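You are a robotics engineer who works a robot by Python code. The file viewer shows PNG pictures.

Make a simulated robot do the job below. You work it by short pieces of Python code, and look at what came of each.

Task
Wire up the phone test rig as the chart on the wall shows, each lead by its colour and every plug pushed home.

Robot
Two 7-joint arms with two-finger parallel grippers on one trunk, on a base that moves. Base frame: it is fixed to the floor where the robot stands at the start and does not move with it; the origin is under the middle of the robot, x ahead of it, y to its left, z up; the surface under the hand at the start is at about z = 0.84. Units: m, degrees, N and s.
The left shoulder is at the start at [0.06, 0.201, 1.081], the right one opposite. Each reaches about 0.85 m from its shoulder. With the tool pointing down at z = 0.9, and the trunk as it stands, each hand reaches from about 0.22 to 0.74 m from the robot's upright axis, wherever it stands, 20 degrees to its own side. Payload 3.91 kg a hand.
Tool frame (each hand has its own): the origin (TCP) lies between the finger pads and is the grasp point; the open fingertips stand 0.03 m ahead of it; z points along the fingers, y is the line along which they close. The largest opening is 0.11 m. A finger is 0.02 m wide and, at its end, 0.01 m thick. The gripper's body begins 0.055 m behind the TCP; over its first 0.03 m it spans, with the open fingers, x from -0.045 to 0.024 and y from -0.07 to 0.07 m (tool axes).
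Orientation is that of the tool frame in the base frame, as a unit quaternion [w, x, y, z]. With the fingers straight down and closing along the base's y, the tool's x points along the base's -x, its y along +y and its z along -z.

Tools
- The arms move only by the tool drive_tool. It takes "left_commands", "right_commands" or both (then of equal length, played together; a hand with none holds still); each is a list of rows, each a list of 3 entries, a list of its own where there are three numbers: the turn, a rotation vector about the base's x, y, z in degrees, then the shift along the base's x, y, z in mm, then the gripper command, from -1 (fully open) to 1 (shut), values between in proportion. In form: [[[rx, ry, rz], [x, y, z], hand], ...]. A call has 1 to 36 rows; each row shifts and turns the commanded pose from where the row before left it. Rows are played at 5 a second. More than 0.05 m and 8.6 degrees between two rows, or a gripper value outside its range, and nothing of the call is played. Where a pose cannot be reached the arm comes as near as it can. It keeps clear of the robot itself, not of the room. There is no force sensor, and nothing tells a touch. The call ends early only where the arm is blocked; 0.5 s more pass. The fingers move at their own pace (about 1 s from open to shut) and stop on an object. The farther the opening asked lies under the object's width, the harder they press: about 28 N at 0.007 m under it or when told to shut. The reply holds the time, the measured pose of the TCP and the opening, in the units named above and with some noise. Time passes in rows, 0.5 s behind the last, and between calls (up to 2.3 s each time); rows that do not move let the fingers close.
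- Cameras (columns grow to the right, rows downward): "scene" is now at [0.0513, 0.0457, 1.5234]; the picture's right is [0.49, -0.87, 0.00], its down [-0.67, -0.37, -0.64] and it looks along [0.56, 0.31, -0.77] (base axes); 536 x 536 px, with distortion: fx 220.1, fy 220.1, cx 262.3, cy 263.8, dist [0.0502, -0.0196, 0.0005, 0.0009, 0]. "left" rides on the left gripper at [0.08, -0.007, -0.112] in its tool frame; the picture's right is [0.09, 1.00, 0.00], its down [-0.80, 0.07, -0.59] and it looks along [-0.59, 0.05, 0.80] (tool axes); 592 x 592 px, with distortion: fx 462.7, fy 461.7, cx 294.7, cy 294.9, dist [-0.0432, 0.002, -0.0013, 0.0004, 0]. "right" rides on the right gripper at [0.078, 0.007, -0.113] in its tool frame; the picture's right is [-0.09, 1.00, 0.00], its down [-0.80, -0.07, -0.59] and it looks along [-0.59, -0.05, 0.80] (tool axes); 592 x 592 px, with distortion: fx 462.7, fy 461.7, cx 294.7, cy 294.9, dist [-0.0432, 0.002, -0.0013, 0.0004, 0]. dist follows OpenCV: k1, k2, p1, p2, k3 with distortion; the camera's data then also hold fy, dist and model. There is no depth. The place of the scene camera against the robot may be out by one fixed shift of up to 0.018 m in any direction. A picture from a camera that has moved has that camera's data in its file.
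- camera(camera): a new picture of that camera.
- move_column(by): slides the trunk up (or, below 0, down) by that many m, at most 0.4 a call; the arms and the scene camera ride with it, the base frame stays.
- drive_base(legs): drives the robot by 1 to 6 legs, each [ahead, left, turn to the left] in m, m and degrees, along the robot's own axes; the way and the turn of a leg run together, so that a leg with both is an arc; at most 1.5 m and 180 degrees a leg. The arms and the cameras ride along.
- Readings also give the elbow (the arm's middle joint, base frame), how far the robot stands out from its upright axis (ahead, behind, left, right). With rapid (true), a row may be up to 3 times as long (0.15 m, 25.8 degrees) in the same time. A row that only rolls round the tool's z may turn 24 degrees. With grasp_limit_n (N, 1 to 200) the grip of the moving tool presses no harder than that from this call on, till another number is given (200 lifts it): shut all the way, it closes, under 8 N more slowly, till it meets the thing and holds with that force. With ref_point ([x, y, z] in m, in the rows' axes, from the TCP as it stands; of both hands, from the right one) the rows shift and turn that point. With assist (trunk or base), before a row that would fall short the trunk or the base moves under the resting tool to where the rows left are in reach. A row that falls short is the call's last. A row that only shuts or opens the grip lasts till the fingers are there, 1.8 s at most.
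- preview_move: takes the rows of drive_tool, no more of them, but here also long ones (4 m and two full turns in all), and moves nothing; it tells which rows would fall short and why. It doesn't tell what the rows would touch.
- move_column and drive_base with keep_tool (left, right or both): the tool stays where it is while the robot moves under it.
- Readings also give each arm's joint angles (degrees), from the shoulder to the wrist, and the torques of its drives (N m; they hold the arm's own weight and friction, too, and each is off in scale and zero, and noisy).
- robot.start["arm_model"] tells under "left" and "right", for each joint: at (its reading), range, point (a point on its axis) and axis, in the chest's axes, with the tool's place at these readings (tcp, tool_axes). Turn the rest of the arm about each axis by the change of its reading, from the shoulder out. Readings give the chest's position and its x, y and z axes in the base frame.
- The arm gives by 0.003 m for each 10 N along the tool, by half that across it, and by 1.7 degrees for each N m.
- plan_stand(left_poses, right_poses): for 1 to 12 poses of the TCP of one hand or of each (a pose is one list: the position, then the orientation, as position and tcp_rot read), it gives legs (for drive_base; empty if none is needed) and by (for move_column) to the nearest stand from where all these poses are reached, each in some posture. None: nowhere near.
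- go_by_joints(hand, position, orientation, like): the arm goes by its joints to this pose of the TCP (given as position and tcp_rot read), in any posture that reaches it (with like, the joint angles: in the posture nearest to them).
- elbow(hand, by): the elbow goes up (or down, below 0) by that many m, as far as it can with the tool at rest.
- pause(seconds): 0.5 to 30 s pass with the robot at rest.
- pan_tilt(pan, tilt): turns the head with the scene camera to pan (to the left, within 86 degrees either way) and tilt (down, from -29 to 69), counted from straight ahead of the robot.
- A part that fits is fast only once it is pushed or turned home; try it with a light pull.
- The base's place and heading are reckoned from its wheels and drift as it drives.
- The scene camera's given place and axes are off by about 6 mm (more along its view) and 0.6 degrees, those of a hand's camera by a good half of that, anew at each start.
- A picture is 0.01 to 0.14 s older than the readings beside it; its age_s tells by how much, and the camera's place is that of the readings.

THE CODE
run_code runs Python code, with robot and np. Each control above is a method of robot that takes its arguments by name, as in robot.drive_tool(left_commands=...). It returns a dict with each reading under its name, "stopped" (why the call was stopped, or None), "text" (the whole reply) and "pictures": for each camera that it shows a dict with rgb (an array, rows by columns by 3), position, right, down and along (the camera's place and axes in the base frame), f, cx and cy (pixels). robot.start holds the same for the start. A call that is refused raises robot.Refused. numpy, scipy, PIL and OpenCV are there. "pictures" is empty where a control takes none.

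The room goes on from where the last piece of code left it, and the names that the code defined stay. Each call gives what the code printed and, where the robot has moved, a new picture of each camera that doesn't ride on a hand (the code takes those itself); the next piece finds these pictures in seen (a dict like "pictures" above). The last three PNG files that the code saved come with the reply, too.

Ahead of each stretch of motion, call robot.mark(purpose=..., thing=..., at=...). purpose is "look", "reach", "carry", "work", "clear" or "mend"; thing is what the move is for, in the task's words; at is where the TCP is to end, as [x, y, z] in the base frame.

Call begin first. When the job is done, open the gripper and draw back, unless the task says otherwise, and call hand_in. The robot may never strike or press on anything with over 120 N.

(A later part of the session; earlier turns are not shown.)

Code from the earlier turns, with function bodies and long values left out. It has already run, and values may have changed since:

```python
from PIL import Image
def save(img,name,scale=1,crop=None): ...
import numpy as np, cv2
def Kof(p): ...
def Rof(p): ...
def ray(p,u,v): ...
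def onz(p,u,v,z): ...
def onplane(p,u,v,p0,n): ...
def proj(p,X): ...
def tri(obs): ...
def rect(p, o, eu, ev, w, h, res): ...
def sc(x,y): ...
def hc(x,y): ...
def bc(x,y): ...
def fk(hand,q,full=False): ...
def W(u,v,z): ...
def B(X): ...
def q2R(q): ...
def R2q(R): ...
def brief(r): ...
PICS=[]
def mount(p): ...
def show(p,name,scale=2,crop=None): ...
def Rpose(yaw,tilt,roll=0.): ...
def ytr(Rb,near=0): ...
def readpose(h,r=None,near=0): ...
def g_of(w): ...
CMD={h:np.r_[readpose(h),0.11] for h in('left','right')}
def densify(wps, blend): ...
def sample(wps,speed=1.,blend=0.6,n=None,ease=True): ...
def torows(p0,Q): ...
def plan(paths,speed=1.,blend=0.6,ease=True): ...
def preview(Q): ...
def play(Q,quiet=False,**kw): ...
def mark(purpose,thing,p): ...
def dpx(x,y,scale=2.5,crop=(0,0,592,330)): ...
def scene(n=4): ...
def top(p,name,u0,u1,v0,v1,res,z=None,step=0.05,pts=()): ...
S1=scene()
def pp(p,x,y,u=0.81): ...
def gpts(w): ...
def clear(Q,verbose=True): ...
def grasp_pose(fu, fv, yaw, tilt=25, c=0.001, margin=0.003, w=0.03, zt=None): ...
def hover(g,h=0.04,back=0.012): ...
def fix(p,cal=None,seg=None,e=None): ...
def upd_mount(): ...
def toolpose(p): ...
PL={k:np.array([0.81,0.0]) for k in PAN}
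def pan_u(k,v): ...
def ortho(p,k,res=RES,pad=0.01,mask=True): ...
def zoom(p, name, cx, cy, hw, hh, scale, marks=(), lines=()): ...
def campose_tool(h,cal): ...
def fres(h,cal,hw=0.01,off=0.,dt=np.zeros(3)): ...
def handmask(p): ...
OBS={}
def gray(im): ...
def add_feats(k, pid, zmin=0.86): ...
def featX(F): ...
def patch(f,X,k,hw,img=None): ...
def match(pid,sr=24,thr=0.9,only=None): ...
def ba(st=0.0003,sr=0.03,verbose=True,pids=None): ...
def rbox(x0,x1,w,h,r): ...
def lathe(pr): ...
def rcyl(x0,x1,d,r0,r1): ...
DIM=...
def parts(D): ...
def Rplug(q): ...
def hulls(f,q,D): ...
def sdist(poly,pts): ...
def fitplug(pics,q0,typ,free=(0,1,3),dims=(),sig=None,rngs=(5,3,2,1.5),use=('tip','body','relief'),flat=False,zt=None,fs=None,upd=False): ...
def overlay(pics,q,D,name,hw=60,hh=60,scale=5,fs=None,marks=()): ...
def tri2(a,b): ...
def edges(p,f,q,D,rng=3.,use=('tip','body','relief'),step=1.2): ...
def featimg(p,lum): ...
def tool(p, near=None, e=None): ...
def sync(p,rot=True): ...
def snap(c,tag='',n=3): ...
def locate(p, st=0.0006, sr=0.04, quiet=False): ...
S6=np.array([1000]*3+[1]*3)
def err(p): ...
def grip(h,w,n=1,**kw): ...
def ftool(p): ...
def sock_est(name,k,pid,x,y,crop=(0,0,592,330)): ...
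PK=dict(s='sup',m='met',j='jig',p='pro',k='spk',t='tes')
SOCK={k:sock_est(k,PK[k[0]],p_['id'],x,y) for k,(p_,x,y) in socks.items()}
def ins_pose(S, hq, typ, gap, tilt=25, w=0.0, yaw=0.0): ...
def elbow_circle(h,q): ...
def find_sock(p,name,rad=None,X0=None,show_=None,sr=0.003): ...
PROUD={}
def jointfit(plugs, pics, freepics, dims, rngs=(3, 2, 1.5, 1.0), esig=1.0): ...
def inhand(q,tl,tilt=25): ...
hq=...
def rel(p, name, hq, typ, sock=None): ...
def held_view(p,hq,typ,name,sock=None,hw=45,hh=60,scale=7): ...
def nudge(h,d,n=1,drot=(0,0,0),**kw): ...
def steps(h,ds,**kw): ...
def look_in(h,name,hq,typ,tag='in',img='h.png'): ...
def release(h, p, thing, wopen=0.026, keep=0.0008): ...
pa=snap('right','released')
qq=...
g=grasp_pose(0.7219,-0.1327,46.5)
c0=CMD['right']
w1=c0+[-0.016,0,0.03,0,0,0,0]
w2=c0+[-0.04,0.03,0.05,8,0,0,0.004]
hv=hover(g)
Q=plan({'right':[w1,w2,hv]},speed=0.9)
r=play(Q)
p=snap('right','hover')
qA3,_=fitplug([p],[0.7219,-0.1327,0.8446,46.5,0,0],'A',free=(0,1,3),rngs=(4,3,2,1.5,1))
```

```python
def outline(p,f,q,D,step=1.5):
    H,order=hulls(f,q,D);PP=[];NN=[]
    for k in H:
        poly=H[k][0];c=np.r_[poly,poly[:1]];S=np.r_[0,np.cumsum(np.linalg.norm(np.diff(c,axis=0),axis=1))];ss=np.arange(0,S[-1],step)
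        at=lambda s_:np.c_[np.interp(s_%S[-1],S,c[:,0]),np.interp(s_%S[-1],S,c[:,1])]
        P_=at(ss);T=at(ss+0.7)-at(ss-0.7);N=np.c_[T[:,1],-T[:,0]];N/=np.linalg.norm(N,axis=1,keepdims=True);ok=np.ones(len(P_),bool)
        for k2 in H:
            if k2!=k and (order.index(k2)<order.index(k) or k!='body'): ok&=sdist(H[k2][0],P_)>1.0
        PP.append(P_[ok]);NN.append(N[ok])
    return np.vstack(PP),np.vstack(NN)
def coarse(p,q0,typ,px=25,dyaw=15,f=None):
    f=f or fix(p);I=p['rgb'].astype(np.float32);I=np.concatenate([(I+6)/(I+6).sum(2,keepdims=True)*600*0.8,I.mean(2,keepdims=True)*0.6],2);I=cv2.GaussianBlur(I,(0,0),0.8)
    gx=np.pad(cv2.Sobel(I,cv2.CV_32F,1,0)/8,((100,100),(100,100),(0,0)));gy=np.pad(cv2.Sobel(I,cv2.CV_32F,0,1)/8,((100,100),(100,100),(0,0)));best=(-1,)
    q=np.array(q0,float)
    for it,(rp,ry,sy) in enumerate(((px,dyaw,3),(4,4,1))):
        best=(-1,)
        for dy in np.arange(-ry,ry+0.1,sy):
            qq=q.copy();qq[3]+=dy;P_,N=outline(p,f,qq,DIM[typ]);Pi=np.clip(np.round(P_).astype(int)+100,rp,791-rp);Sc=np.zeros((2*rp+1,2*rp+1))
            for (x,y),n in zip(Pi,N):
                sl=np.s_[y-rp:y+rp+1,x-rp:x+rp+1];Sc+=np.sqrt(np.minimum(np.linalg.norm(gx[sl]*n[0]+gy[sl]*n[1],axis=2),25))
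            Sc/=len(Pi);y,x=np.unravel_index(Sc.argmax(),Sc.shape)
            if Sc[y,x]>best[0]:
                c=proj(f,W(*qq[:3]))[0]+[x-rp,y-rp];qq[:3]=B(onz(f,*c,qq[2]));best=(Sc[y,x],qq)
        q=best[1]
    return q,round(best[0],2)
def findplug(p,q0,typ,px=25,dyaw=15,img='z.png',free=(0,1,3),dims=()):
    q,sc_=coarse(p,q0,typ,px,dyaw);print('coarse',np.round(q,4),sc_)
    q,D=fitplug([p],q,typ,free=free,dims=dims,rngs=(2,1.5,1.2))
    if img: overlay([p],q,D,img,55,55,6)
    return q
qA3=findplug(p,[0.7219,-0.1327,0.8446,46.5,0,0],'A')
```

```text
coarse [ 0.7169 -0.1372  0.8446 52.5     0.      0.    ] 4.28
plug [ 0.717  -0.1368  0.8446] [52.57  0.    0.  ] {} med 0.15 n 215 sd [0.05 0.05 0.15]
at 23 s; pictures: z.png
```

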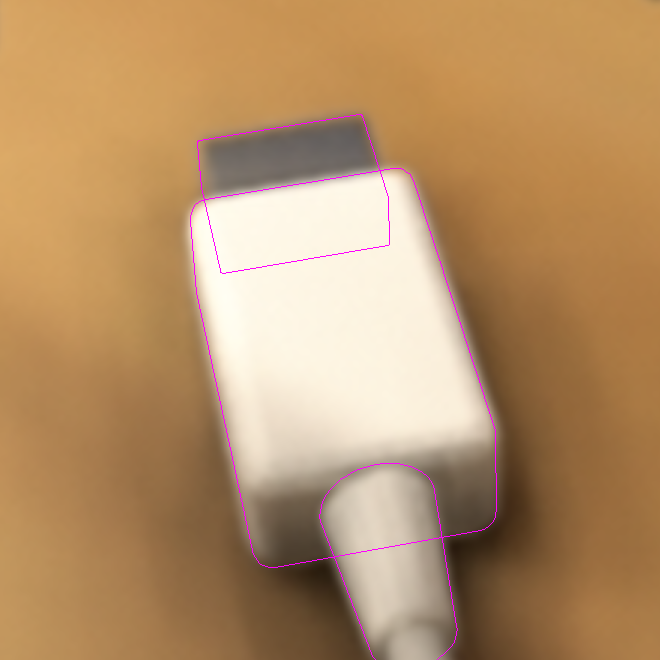

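```python
def descend(h,ph,q,typ,w=None,c=0.0010,margin=0.0033,tilt=25,zt=None,go=True):
    sync(ph);w=w or (DIM[typ]['W']/1000+0.014)
    g=grasp_pose(q[0],q[1],q[3]+360*round((CMD[h][3]-q[3])/360),tilt=tilt,c=c,margin=margin,w=w,zt=zt);a=g.copy();a[2]+=0.014
    Q=plan({h:[a,g]},speed=0.4);clear(Q[h])
    if not go: return Q
    play(Q,quiet=True);p=snap(h,'atgrasp');p['tilt']=tilt;locate(p,st=0.001);err(p);print('read-cmd',np.round((readpose(h,near=CMD[h][3])-CMD[h][:6])*S6,2),'q',p['rd'][h+'_joint angles'],'torq',p['rd'][h+'_joint torques'])
    return p
def seat(pg,q,typ,img='z.png',zsig=0.5):
    # plug in the hand's frame from the picture at the grasp; height prior from the hand's height over the plug
    h=pg['cam'];tilt=pg.get('tilt',25);tl=tool(pg);rd=readpose(h,pg['rd'],tl[3])
    nf=sum(1 for (i,pid) in OBS if pid==pg['id'])
    if nf<4: tl[:3]=0.4*tl[:3]+0.45*pg['cmd'][:3]+0.15*rd[:3]
    h0=inhand(q,tl,tilt);f=ftool(pg);h1,sc_=coarse(pg,h0,typ,px=8,dyaw=3,f=f)
    print('prior',np.round(h0,4),'feats',nf)
    hf,_=fitplug([pg],h1,typ,free=(0,1,2,3),sig=[5,5,5,3,1,1],rngs=(2,1.5,1.2),fs=[f])
    hz,_=fitplug([pg],h1,typ,free=(0,1,3),sig=[5,5,5,3,1,1],rngs=(2,1.5,1.2),fs=[f])
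    if img: overlay([pg],hz,DIM[typ],img,55,55,6,fs=[f])
    return hz,hf
ph=p
pg=descend('right',ph,qA3,'A');hz,hf=seat(pg,qA3,'A');show(pg,'r.png',2,(0,0,592,380))
```

```text
clearance [(('finger', 'table'), np.float64(1.0)), (('body', 'spk'), np.float64(42.0)), (('body', 'pro'), np.float64(46.6)), (('finger', 'pro'), np.float64(67.9))]
locate: no features
tool [ 0.7015 -0.159   0.8723 52.3868 24.8902  0.143 ] minus cmd [-0.23 -2.25 -0.84 -0.18 -0.11  0.14] open 0.0298
read-cmd [ 0.05 -1.35  0.48 -0.25  0.12  0.16] q [36.0, 58.1, 42.3, 81.6, -49.0, 42.5, -33.8] torq [-6.0, -15.81, 5.61, -3.2, -0.02, -0.22, 0.1]
prior [ 0.026   0.0006 -0.0282  0.1817  0.1093 -0.1433] feats 0
plug [ 0.0233  0.0013 -0.0269] [ 0.47  0.11 -0.14] {} med 0.24 n 221 sd [0.36 0.05 0.23 0.15]
plug [ 0.0253  0.0013 -0.0282] [ 0.32  0.11 -0.14] {} med 0.28 n 219 sd [0.06 0.05 0.16]
at 25 s; pictures: scene, z.png, r.png
```

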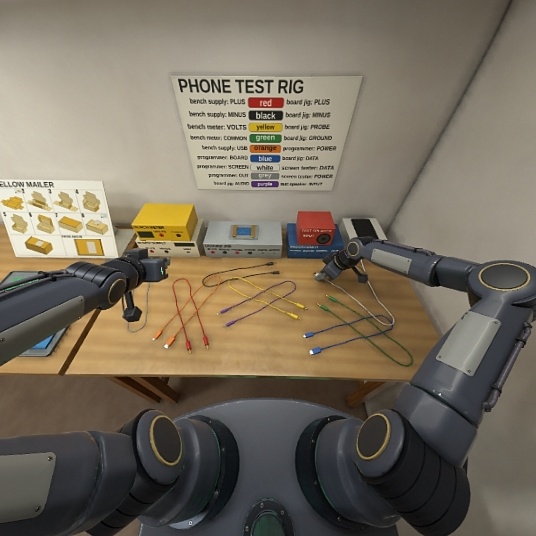

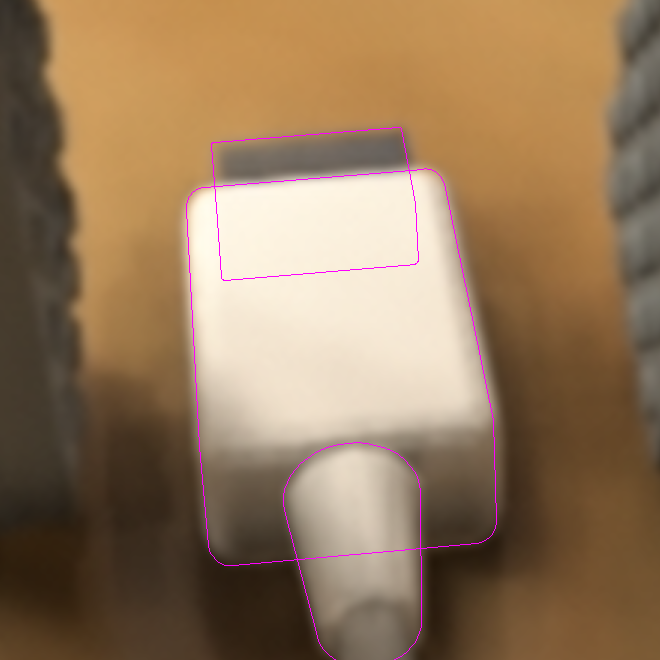

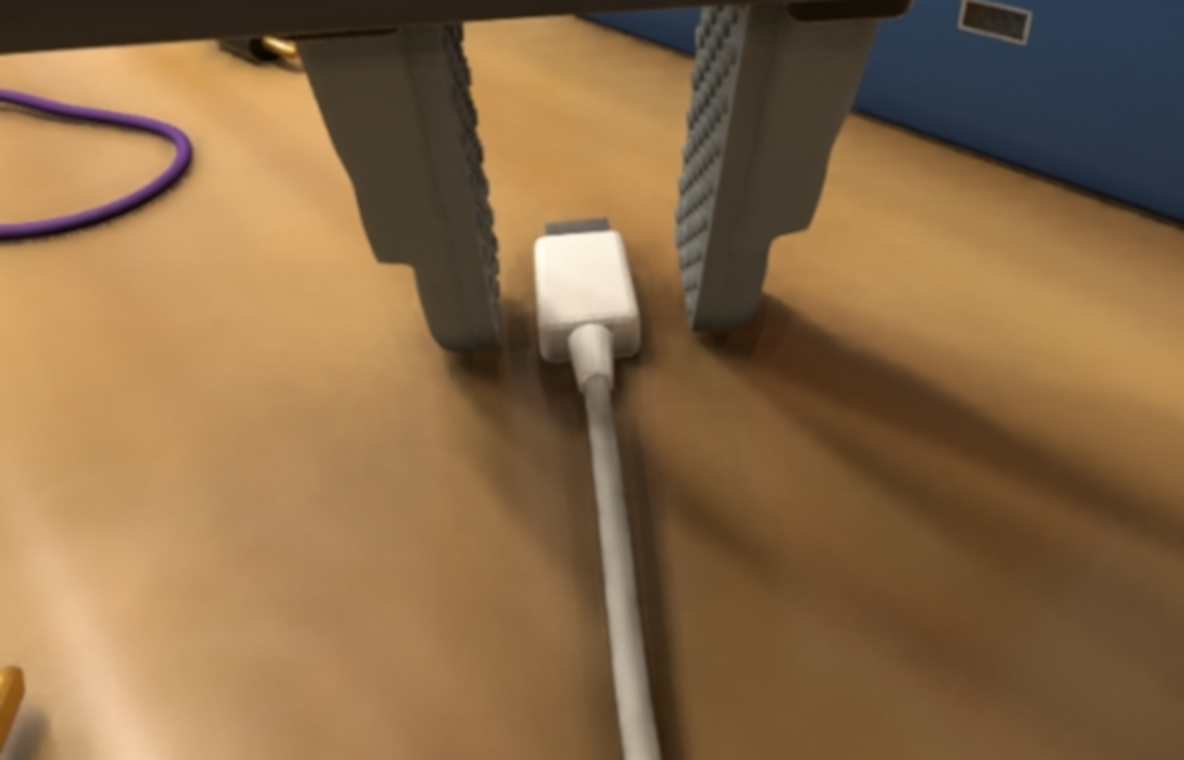

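```python
def heldfit(p,hq,typ,free=(1,2),sig=(1,1,1,2,1.5,2),rngs=(2.5,1.5,1.2),use=('tip','body','relief')):
    p['hm']=np.full((592,592),255,np.uint8)
    h2,_=fitplug([p],hq,typ,free=free,sig=sig,rngs=rngs,fs=[ftool(p)],use=use);p.pop('hm');return h2
def resock(pid_list=None):
    for nme in SOCK:
        k=PK[nme[0]];SOCK[nme][0]=pan_u(k,SOCK[nme][1])-PROUD.get(nme,0)
for nme in('pSCREEN','pBOARD','pPOWER'):
    SOCK[nme]=find_sock(PICS[6],nme,X0=SOCK[nme])[0];print(nme,SOCK[nme])
hq=np.array([0.0248,0.0001,-0.0279,0,0,0])
r=grip('right',0.0,quiet=True);pc=snap('right','closed');print('open',r['right_opening']);hq=heldfit(pc,hq,'A')
def carry_path(h,S,hq,typ,via,gap=0.009,tilt=25,lead=0.018):
    t_=ins_pose(S,hq,typ,gap,tilt=tilt,yaw=-0.35);t_[3]+=360*round((via[-1][3]-t_[3])/360)
    return t_,list(via)+[t_+[-lead,0,0.001,0,0,0,0],t_]
c0=CMD['right']
t_,wp=carry_path('right',SOCK['pSCREEN'],hq,'A',[c0+[0,0,0.022,-6,0,0,0]])
Q=plan({'right':wp},speed=0.7,blend=0.25);clear(Q['right']);preview(Q);print(np.round(Q['right'],4))
```

```text
pSCREEN [ 0.8061 -0.166   0.8718]
pBOARD [ 0.8065 -0.112   0.8719]
pPOWER [ 0.8069 -0.0588  0.872 ]
open 0.0148
plug [ 0.0248  0.0001 -0.0275] [0. 0. 0.] {} med 0.30 n 218 sd [0.03 0.04]
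clearance [(('finger', 'table'), np.float64(7.8)), (('finger', 'pro'), np.float64(21.8)), (('finger', 'spk'), np.float64(23.8)), (('body', 'spk'), np.float64(27.7))]
12 rows: every row is in reach
[[ 0.7018 -0.1567  0.8799 50.6952 25.      0.      0.    ]
 [ 0.7025 -0.1569  0.892  46.681  25.      0.      0.    ]
 [ 0.7067 -0.1577  0.8957 41.3287 25.      0.      0.    ]
 [ 0.7118 -0.1588  0.8963 35.9765 25.      0.      0.    ]
 [ 0.7169 -0.1598  0.8969 30.6242 25.      0.      0.    ]
 [ 0.722  -0.1608  0.8975 25.272  25.      0.      0.    ]
 [ 0.7271 -0.1619  0.8981 19.9197 25.      0.      0.    ]
 [ 0.7322 -0.1629  0.8987 14.5675 25.      0.      0.    ]
 [ 0.7373 -0.164   0.8993  9.2152 25.      0.      0.    ]
 [ 0.7424 -0.165   0.8999  3.863  25.      0.      0.    ]
 [ 0.7536 -0.1657  0.8999  0.0762 25.      0.      0.    ]
 [ 0.7644 -0.1658  0.8993 -0.35   25.      0.      0.    ]]
at 26 s; pictures: scene
```

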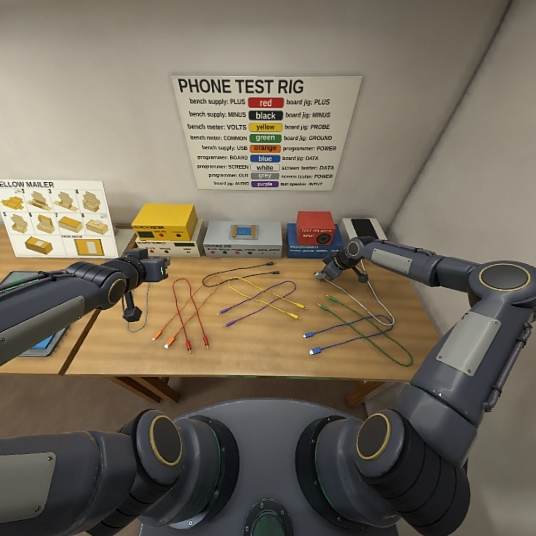

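```python
def carry_plan(h,name,hq,typ,via,gap=0.007,tilt=25,speed=0.85,blend=0.4,lead=0.018,up=0.0002):
    t_=ins_pose(SOCK[name]+[0,0,up],hq,typ,gap,tilt=tilt,yaw=PYAW(name));t_[3]+=360*round((via[-1][3]-t_[3])/360)
    du=np.array([1.,0,0,0,0,0,0]);Q=plan({h:list(via)+[t_-du*(lead+0.006)+[0,0,0.001,0,0,0,0],t_-du*0.006]},speed=speed,blend=blend)
    Q[h]=np.vstack([Q[h],t_-du*0.002,t_]);return Q,t_
def PYAW(name): return -np.degrees(np.arctan(PL[PK[name[0]]][1]))
Q,t_=carry_plan('right','pSCREEN',hq,'A',[c0+[0,0,0.022,-6,0,0,0]],blend=0.3);clear(Q['right'])
mark('carry','white lead, large USB plug to programmer SCREEN',t_)
r=play(Q,quiet=True);p,d=look_in('right','pSCREEN',hq,'A','pre');h2=heldfit(p,hq,'A',free=(1,2,4));print(find_sock(p,'pSCREEN'))
```

```text
clearance [(('finger', 'table'), np.float64(9.3)), (('finger', 'pro'), np.float64(19.8)), (('finger', 'spk'), np.float64(21.8)), (('body', 'spk'), np.float64(25.6))]
locate 23 16 rms 0.11 e [ 0.24 -1.1   0.42] [ 0.021  0.01  -0.011]
tip-socket: in -5.86 left -1.29 up -0.55 angles [-0.49  0.22  0.23]
  minus cmd [ 1.03 -1.41 -0.88 -0.07  0.22  0.23] torq [-6.71, -16.87, 3.91, -5.67, -0.25, -0.2, 0.13] open 0.0148 t 28.3
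plug [ 0.0248  0.0002 -0.0275] [ 0.   -0.79  0.  ] {} med 0.19 n 206 sd [0.04 0.04 0.26]
(array([ 0.8061, -0.1661,  0.8719]), 0.856)
at 28 s; pictures: scene, h.png
```

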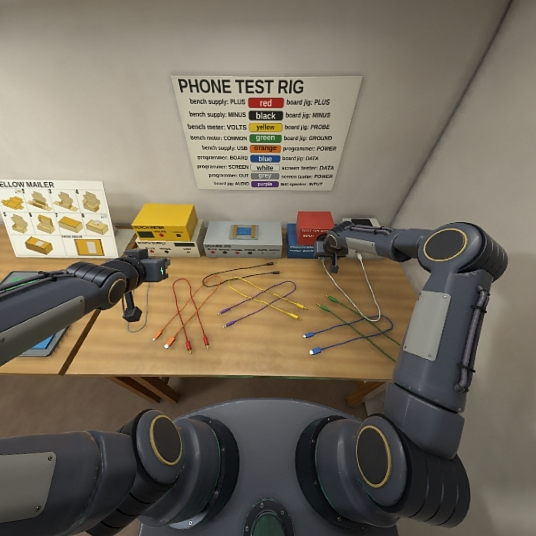

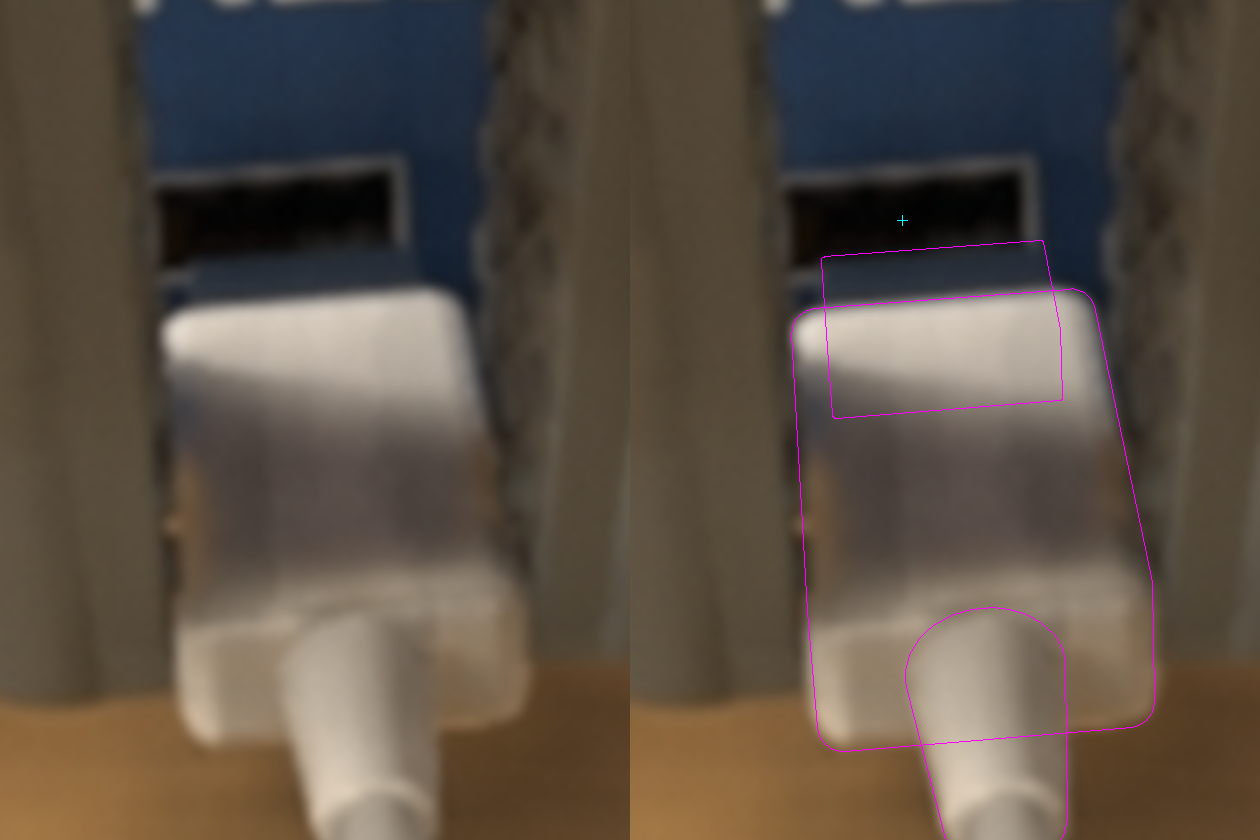

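```python
def approach(h,d,gap=1.5,up=0.3,left=0.):
    c=np.array([-gap-d[0],left-d[1],up-d[2]]);return steps(h,[c*[0.4,0.8,0.8],c*[0.6,0.2,0.2]])
mark('work','push the white lead into programmer SCREEN',CMD['right']+[0.014,0,0,0,0,0,0])
r=approach('right',d);p,d=look_in('right','pSCREEN',hq,'A','near')
```

```text
locate 24 15 rms 0.10 e [-0.09 -0.49  0.04] [-0.021  0.008  0.023]
tip-socket: in -2.13 left -0.10 up 0.68 angles [-0.53  0.03  0.22]
  minus cmd [ 0.49 -1.48 -0.39 -0.1   0.03  0.22] torq [-7.69, -17.32, 4.36, -6.83, -0.24, -0.44, 0.07] open 0.0148 t 29.2
at 29 s; pictures: scene, h.png
```

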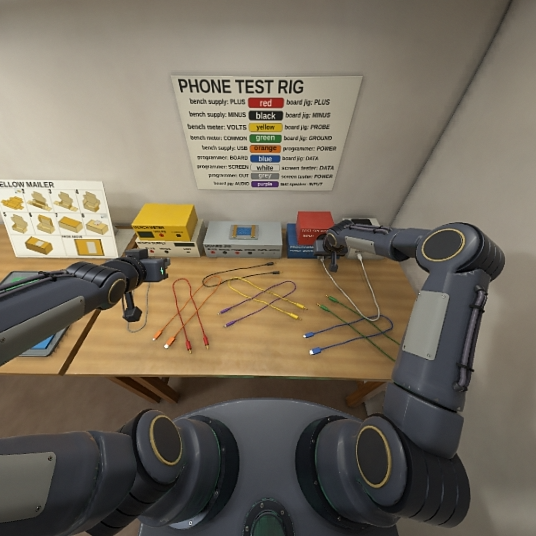

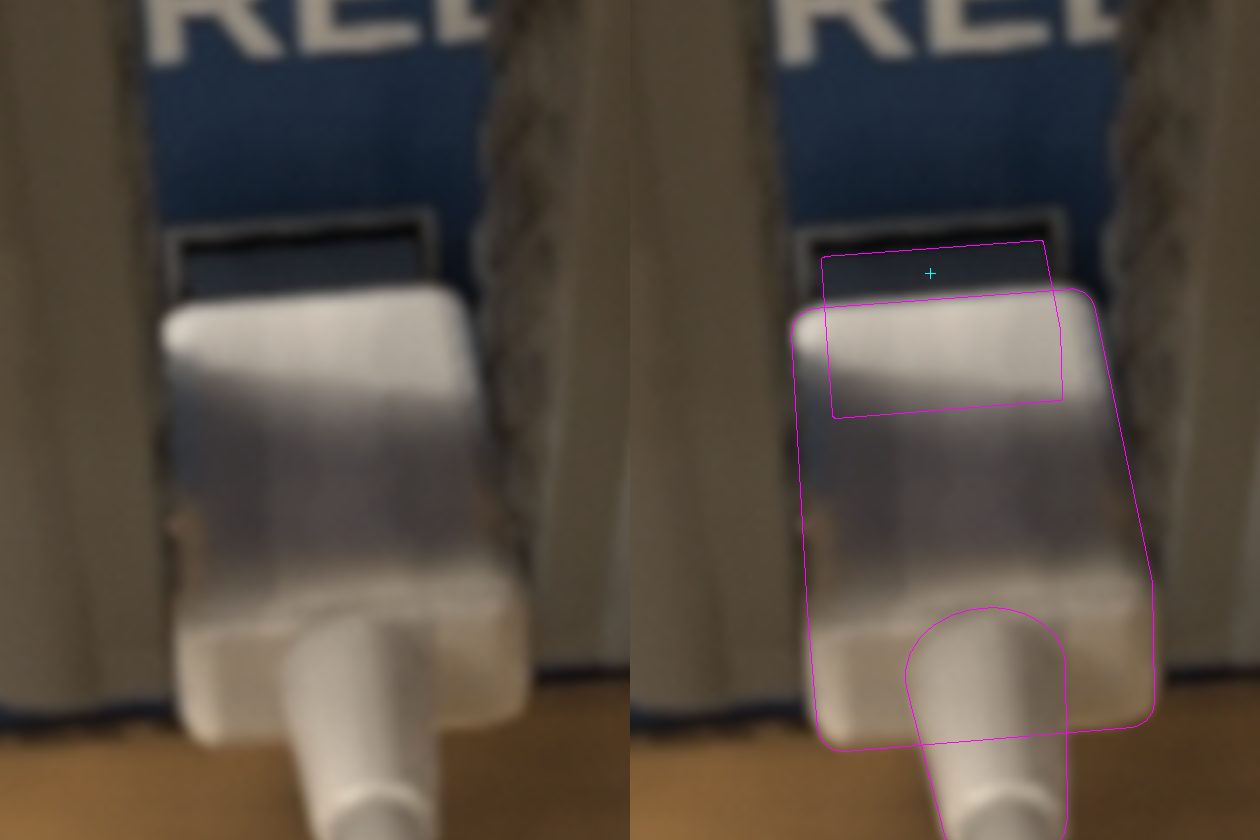

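```python
r=steps('right',[[0.8,0.1,-0.6],[1.5,0,0],[2,0,0],[2.2,0,0]]);p,d=look_in('right','pSCREEN',hq,'A','in')
```

```text
locate 25 15 rms 0.11 e [-0.09 -2.25  0.1 ] [-0.038  0.012  0.02 ]
tip-socket: in 0.93 left 0.05 up 0.66 angles [-0.55 -0.12  0.2 ]
  minus cmd [-2.87 -1.42  0.28 -0.12 -0.12  0.2 ] torq [-7.4, -17.15, 4.22, -8.07, -0.56, -1.25, 0.11] open 0.0148 t 30.2
at 30 s; pictures: scene, h.png
```

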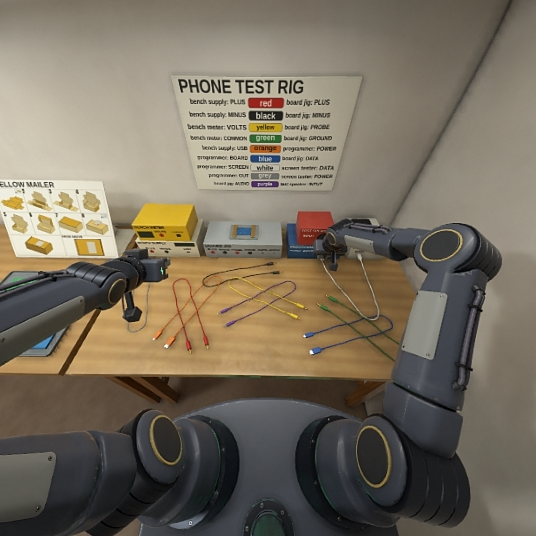

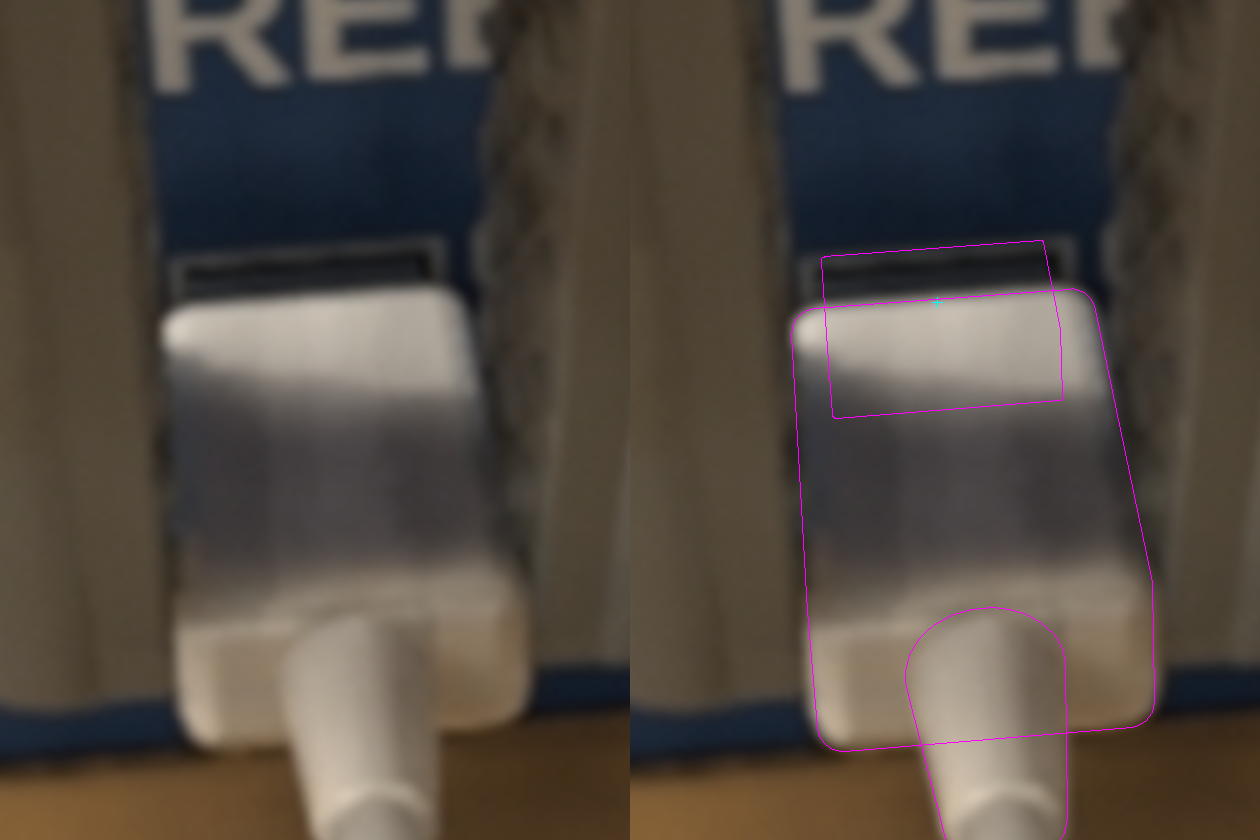

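```python
r=steps('right',[[2,0,0.2],[2.3,0,0.2],[2.3,0,0],[1.9,0,0]]);p,d=look_in('right','pSCREEN',hq,'A','in')
```

```text
locate 26 19 rms 0.20 e [ 0.74 -0.67 -0.67] [0.003 0.005 0.029]
tip-socket: in 6.35 left 0.02 up 0.67 angles [-0.51 -0.81  0.21]
  minus cmd [-5.62 -1.48  0.28 -0.09 -0.81  0.21] torq [-8.09, -17.62, 4.36, -10.73, -1.15, -2.9, 0.13] open 0.0148 t 31.2
at 31 s; pictures: scene, h.png
```

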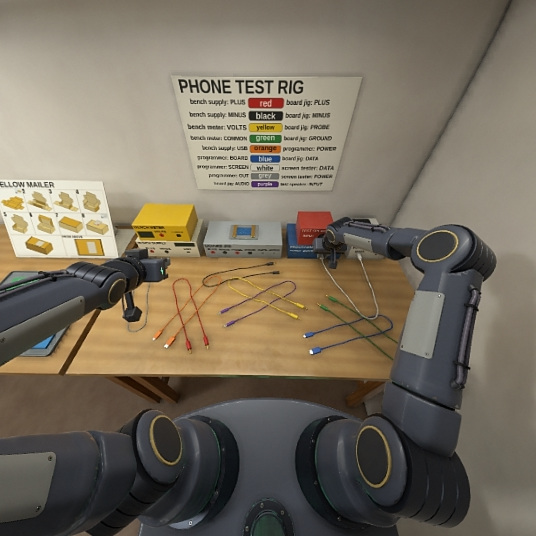

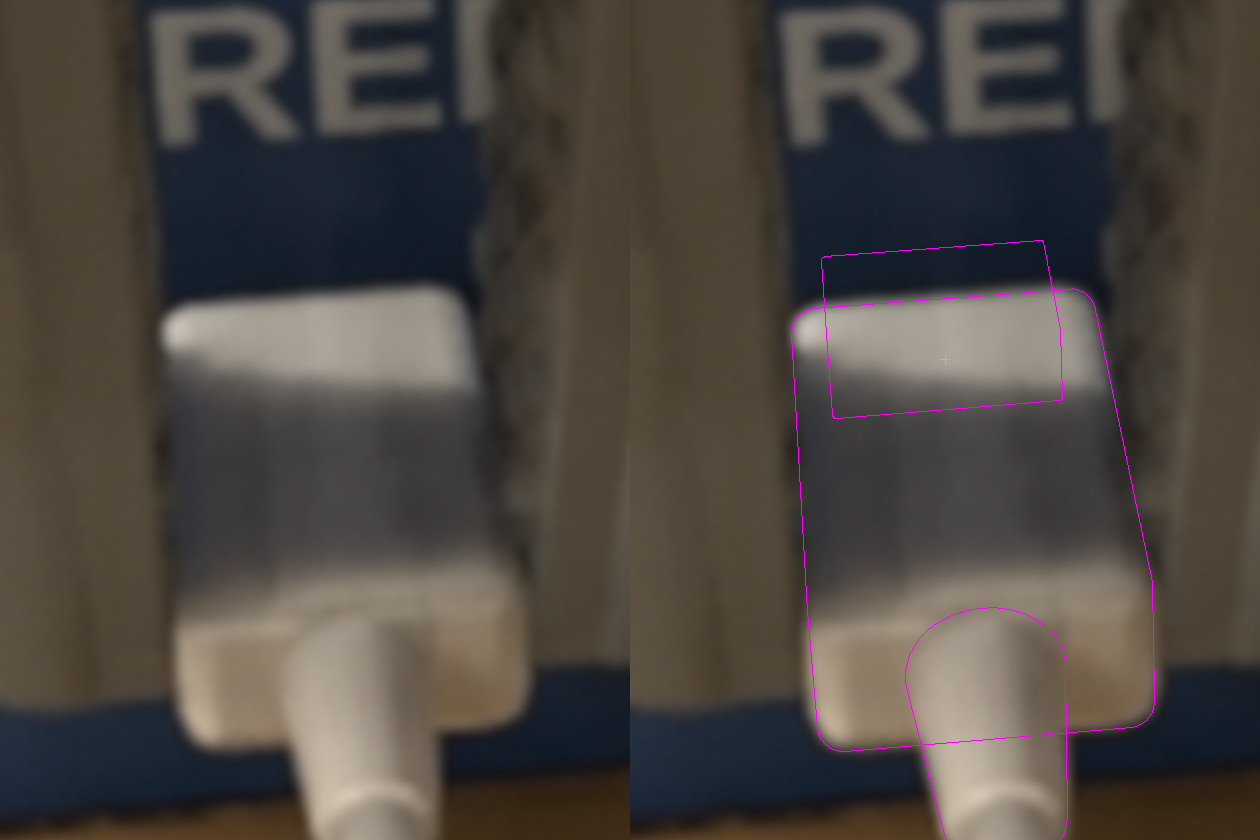

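```python
r=steps('right',[[1.3,0,0.1],[1.3,0,0.1]]);p,d=look_in('right','pSCREEN',hq,'A','in')
```

```text
locate 27 19 rms 0.20 e [-0.64 -0.69 -0.19] [0.079 0.002 0.005]
tip-socket: in 6.39 left 0.06 up 0.65 angles [-0.53 -1.05  0.14]
  minus cmd [-8.07 -1.4   0.19 -0.11 -1.05  0.14] torq [-8.38, -18.45, 5.01, -12.27, -1.3, -3.6, 0.1] open 0.0148 t 31.8
at 32 s; pictures: scene, h.png
```

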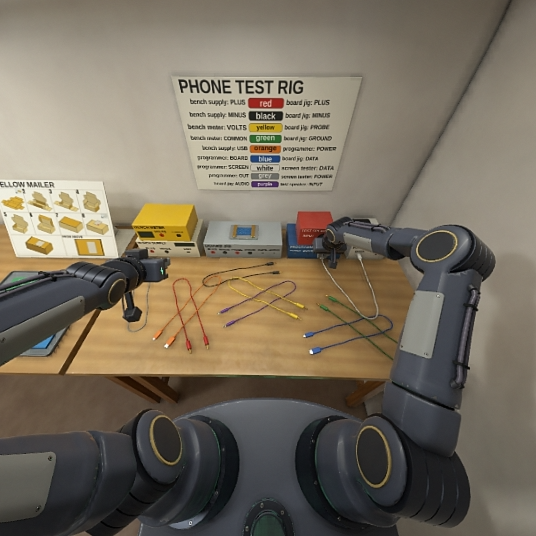

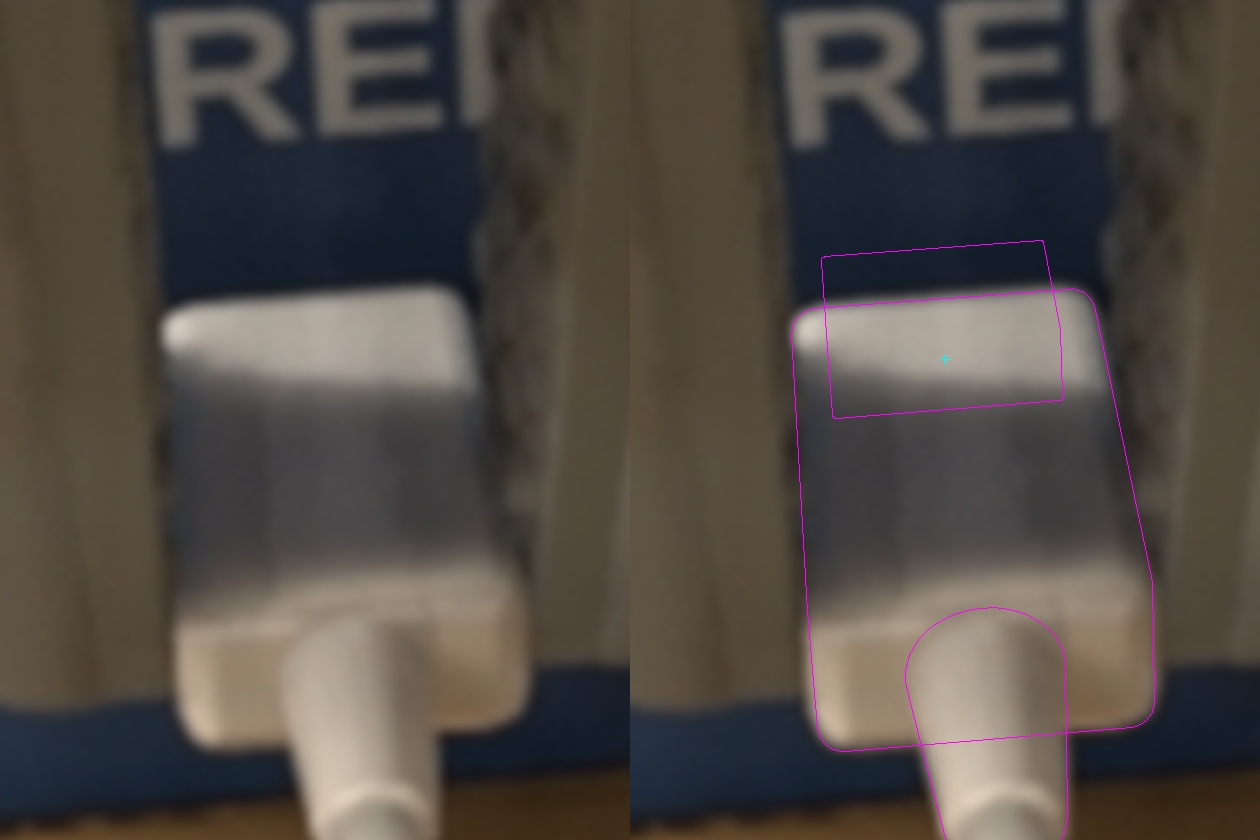

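```python
r=release('right',p,'white lead, large USB plug',wopen=0.028,keep=0.0)
c0=CMD['right'];w1=c0+[-0.016,0,0.03,0,0,0,0];w2=c0+[-0.045,0,0.085,0,0,0,0]
r=play(plan({'right':[w1,w2]},speed=0.7),quiet=True);pa=snap('right','retreat');locate(pa,st=0.001);err(pa);show(pa,'r.png',2.2,(0,0,592,380))
qq,_=fitplug([pa],np.r_[SOCK['pSCREEN'],-0.4,0,0],'A',free=(0,1),rngs=(3,2,1.5,1),use=('body','relief'));print((qq[:3]-SOCK['pSCREEN'])*1000)
overlay([pa],qq,DIM['A'],'z.png',45,45,8)
save(S1['rgb'],'b.png',4,(60,350,420,450))
```

```text
locate 28 64 rms 0.10 e [ 0.44 -0.24 -0.16] [-0.031 -0.069 -0.047]
tool [ 0.7364 -0.1668  0.9856 -0.5445 25.2229  0.1589] minus cmd [ 1.15 -1.06  0.03 -0.12  0.22  0.16] open 0.0281
plug [ 0.8059 -0.1657  0.8718] [-0.4  0.   0. ] {} med 0.36 n 134 sd [0.07 0.07]
[-0.1734  0.2848  0.    ]
at 34 s; pictures: scene, r.png, z.png, b.png
```

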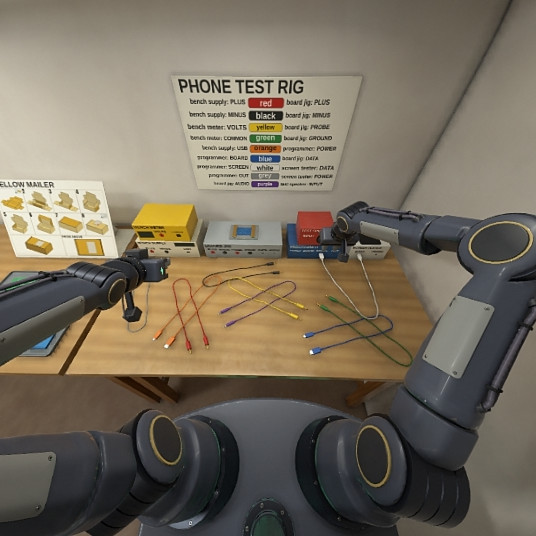

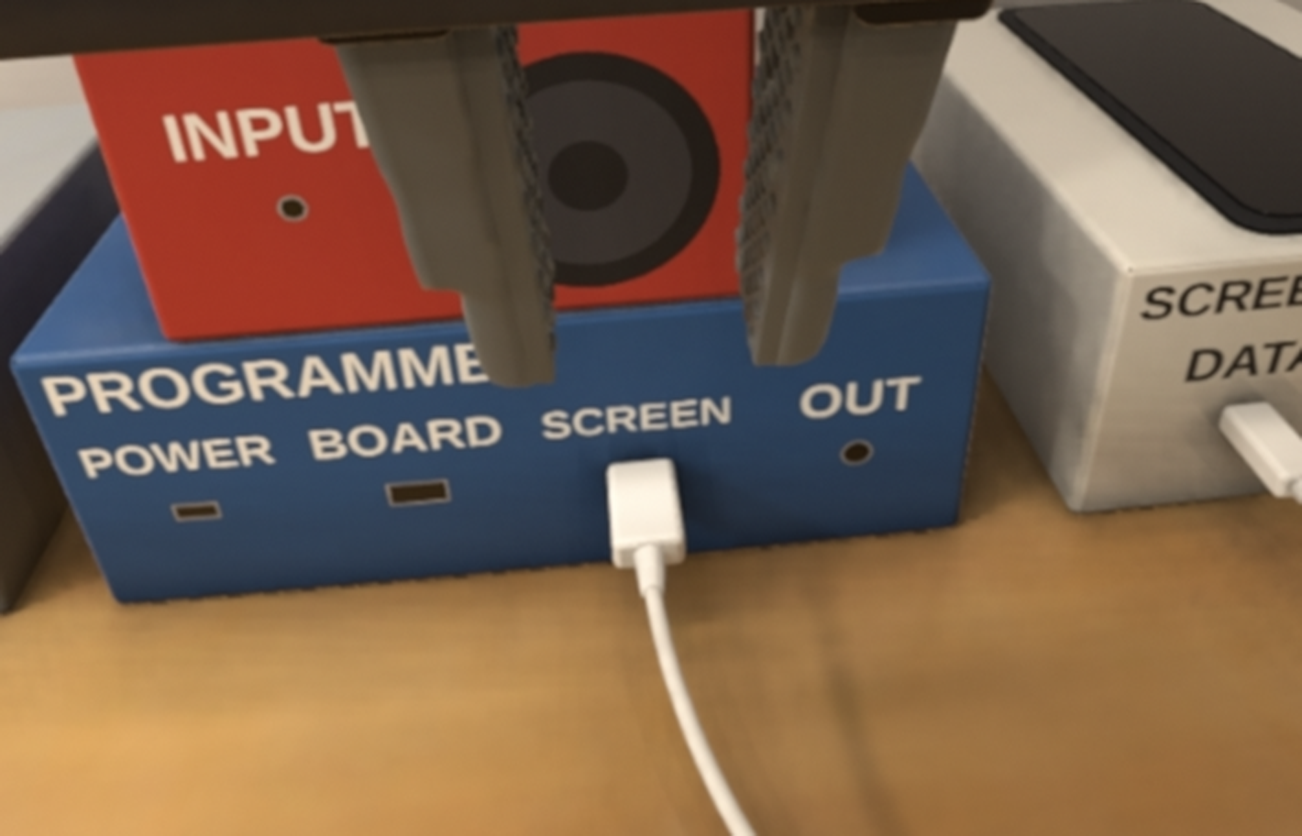

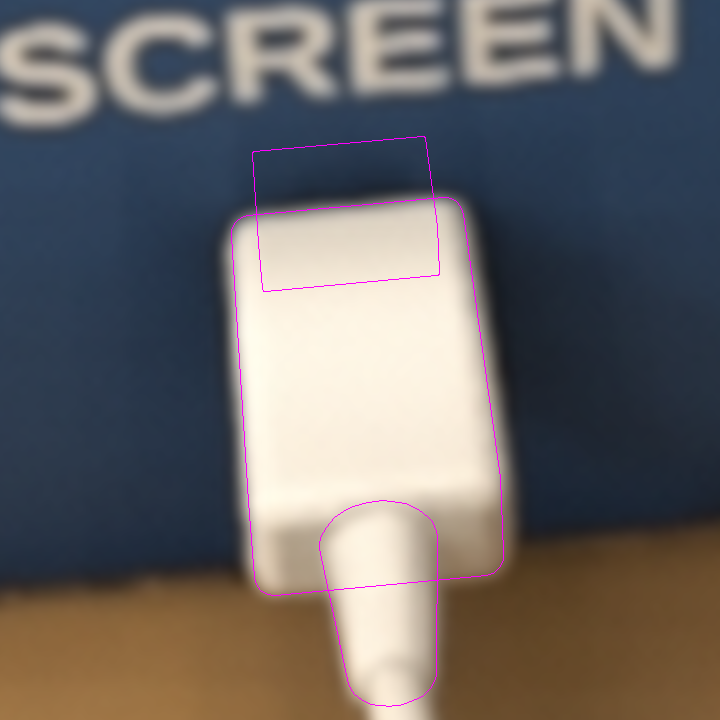

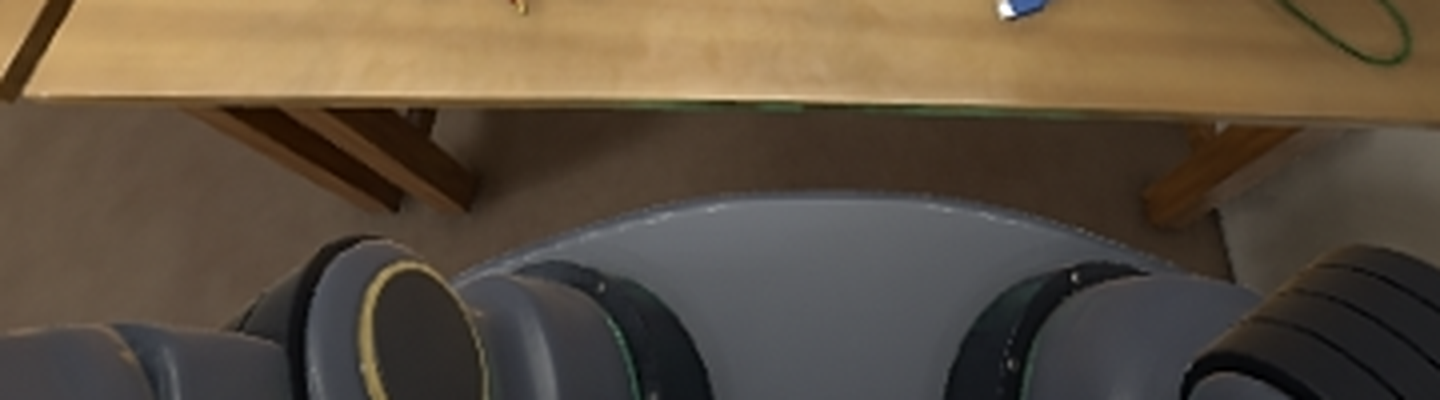

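```python
for k in('spk','pro','tes'): add_feats(k,28)
for p_ in PICS[5:]:
    if p_['cam']=='right' and not p_.get('dup'): match(p_['id'],sr=10)
upd_mount()
def key_pids(): return {p['id'] for p in PICS if not p.get('dup') and p['tag'] not in('in','in1','closed','near3')}
ba(st=0.0008,sr=0.05,pids=key_pids())
for q in[(468,210),(395,210),(1155,225)]: print(B(onz(S1,60+(q[0]+.5)/4-.5,350+(q[1]+.5)/4-.5,0)))
top(PICS[2],'t2.png',0.42,0.80,0.2,0.65,0.0004)
```

```text
cost 58.19953395346757 n 490 it 3
left [0. 0. 0.] [0. 0. 0.] sd [4. 4. 4.] [0.4 0.4 0.4] fp [9.7 1.  0.  0.  0. ]
right [-0.9779 -2.1497  5.1317] [-0.0502  0.0881  0.2219] sd [0.4891 0.5112 0.5347] [0.0739 0.0867 0.0702] fp [ 9.4425  0.9638 -0.5422 -0.0247  0.043 ]
{'sup': ([0.812, 0.0], np.float64(20.0)), 'met': ([0.812, 0.0], np.float64(20.0)), 'jig': ([0.8085, 0.0067], np.float64(1.93)), 'pro': ([0.8065, 0.0077], np.float64(0.68)), 'spk': ([0.8064, 0.0093], np.float64(0.81)), 'tes': ([0.805, 0.0039], np.float64(0.83))}
seg {0: array([0., 0., 0.]), 1: array([0., 0., 0.])}
5 right look 106 rms 0.06 e [ 0.07 -0.13 -0.04] [-0.045  0.01   0.022]
6 right mid 77 rms 0.04 e [-1.15 -0.24 -0.58] [ 0.027  0.015 -0.022]
7 right hover 10 rms 0.03 e [-0.15  0.78  0.24] [ 0.019 -0.002  0.001]
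8 right atgrasp 1 rms 0.01 e [0.08 0.28 0.39] [ 0.002 -0.004  0.002]
10 right pre 14 rms 0.06 e [ 0.53 -0.02 -0.5 ] [-0.017  0.006  0.008]
11 right near 15 rms 0.05 e [ 0.18 -0.22 -1.19] [-0.025  0.009  0.003]
19 right released 17 rms 0.07 e [ 0.39 -0.44  0.8 ] [ 0.062 -0.01  -0.026]
20 right hover 6 rms 0.03 e [-0.23  0.91  0.29] [-0.    -0.002  0.018]
23 right pre 16 rms 0.04 e [ 0.08 -0.71  0.45] [ 0.01  -0.003 -0.017]
24 right near 16 rms 0.03 e [-0.25 -0.09  0.09] [-0.027 -0.     0.014]
28 right retreat 68 rms 0.03 e [ 0.48 -0.1   0.07] [-0.013 -0.012 -0.01 ]
[0.4381 0.5684 0.    ]
[0.4381 0.6752 0.    ]
[ 0.4327 -0.4363  0.    ]
at 34 s; pictures: t2.png
```

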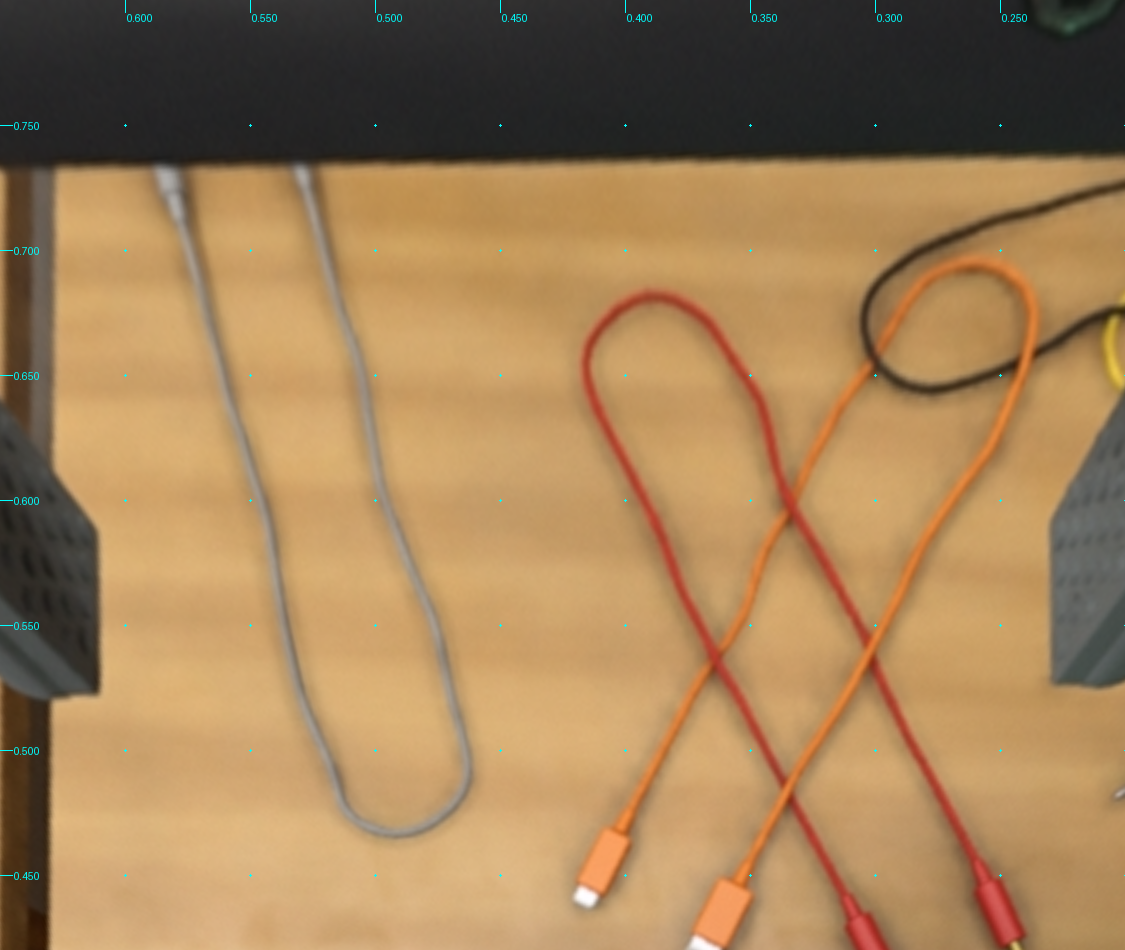

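```python
f1,a=zoom(PICS[4],None,295,225,110,45,6)
f2,b=zoom(PICS[2],None,485,235,55,45,6);f3,c=zoom(PICS[2],None,105,210,55,45,6)
Image.fromarray(np.vstack([np.array(a),np.hstack([np.array(b),np.array(c)])])).save('z.png')
```

```text
at 34 s; pictures: z.png
```

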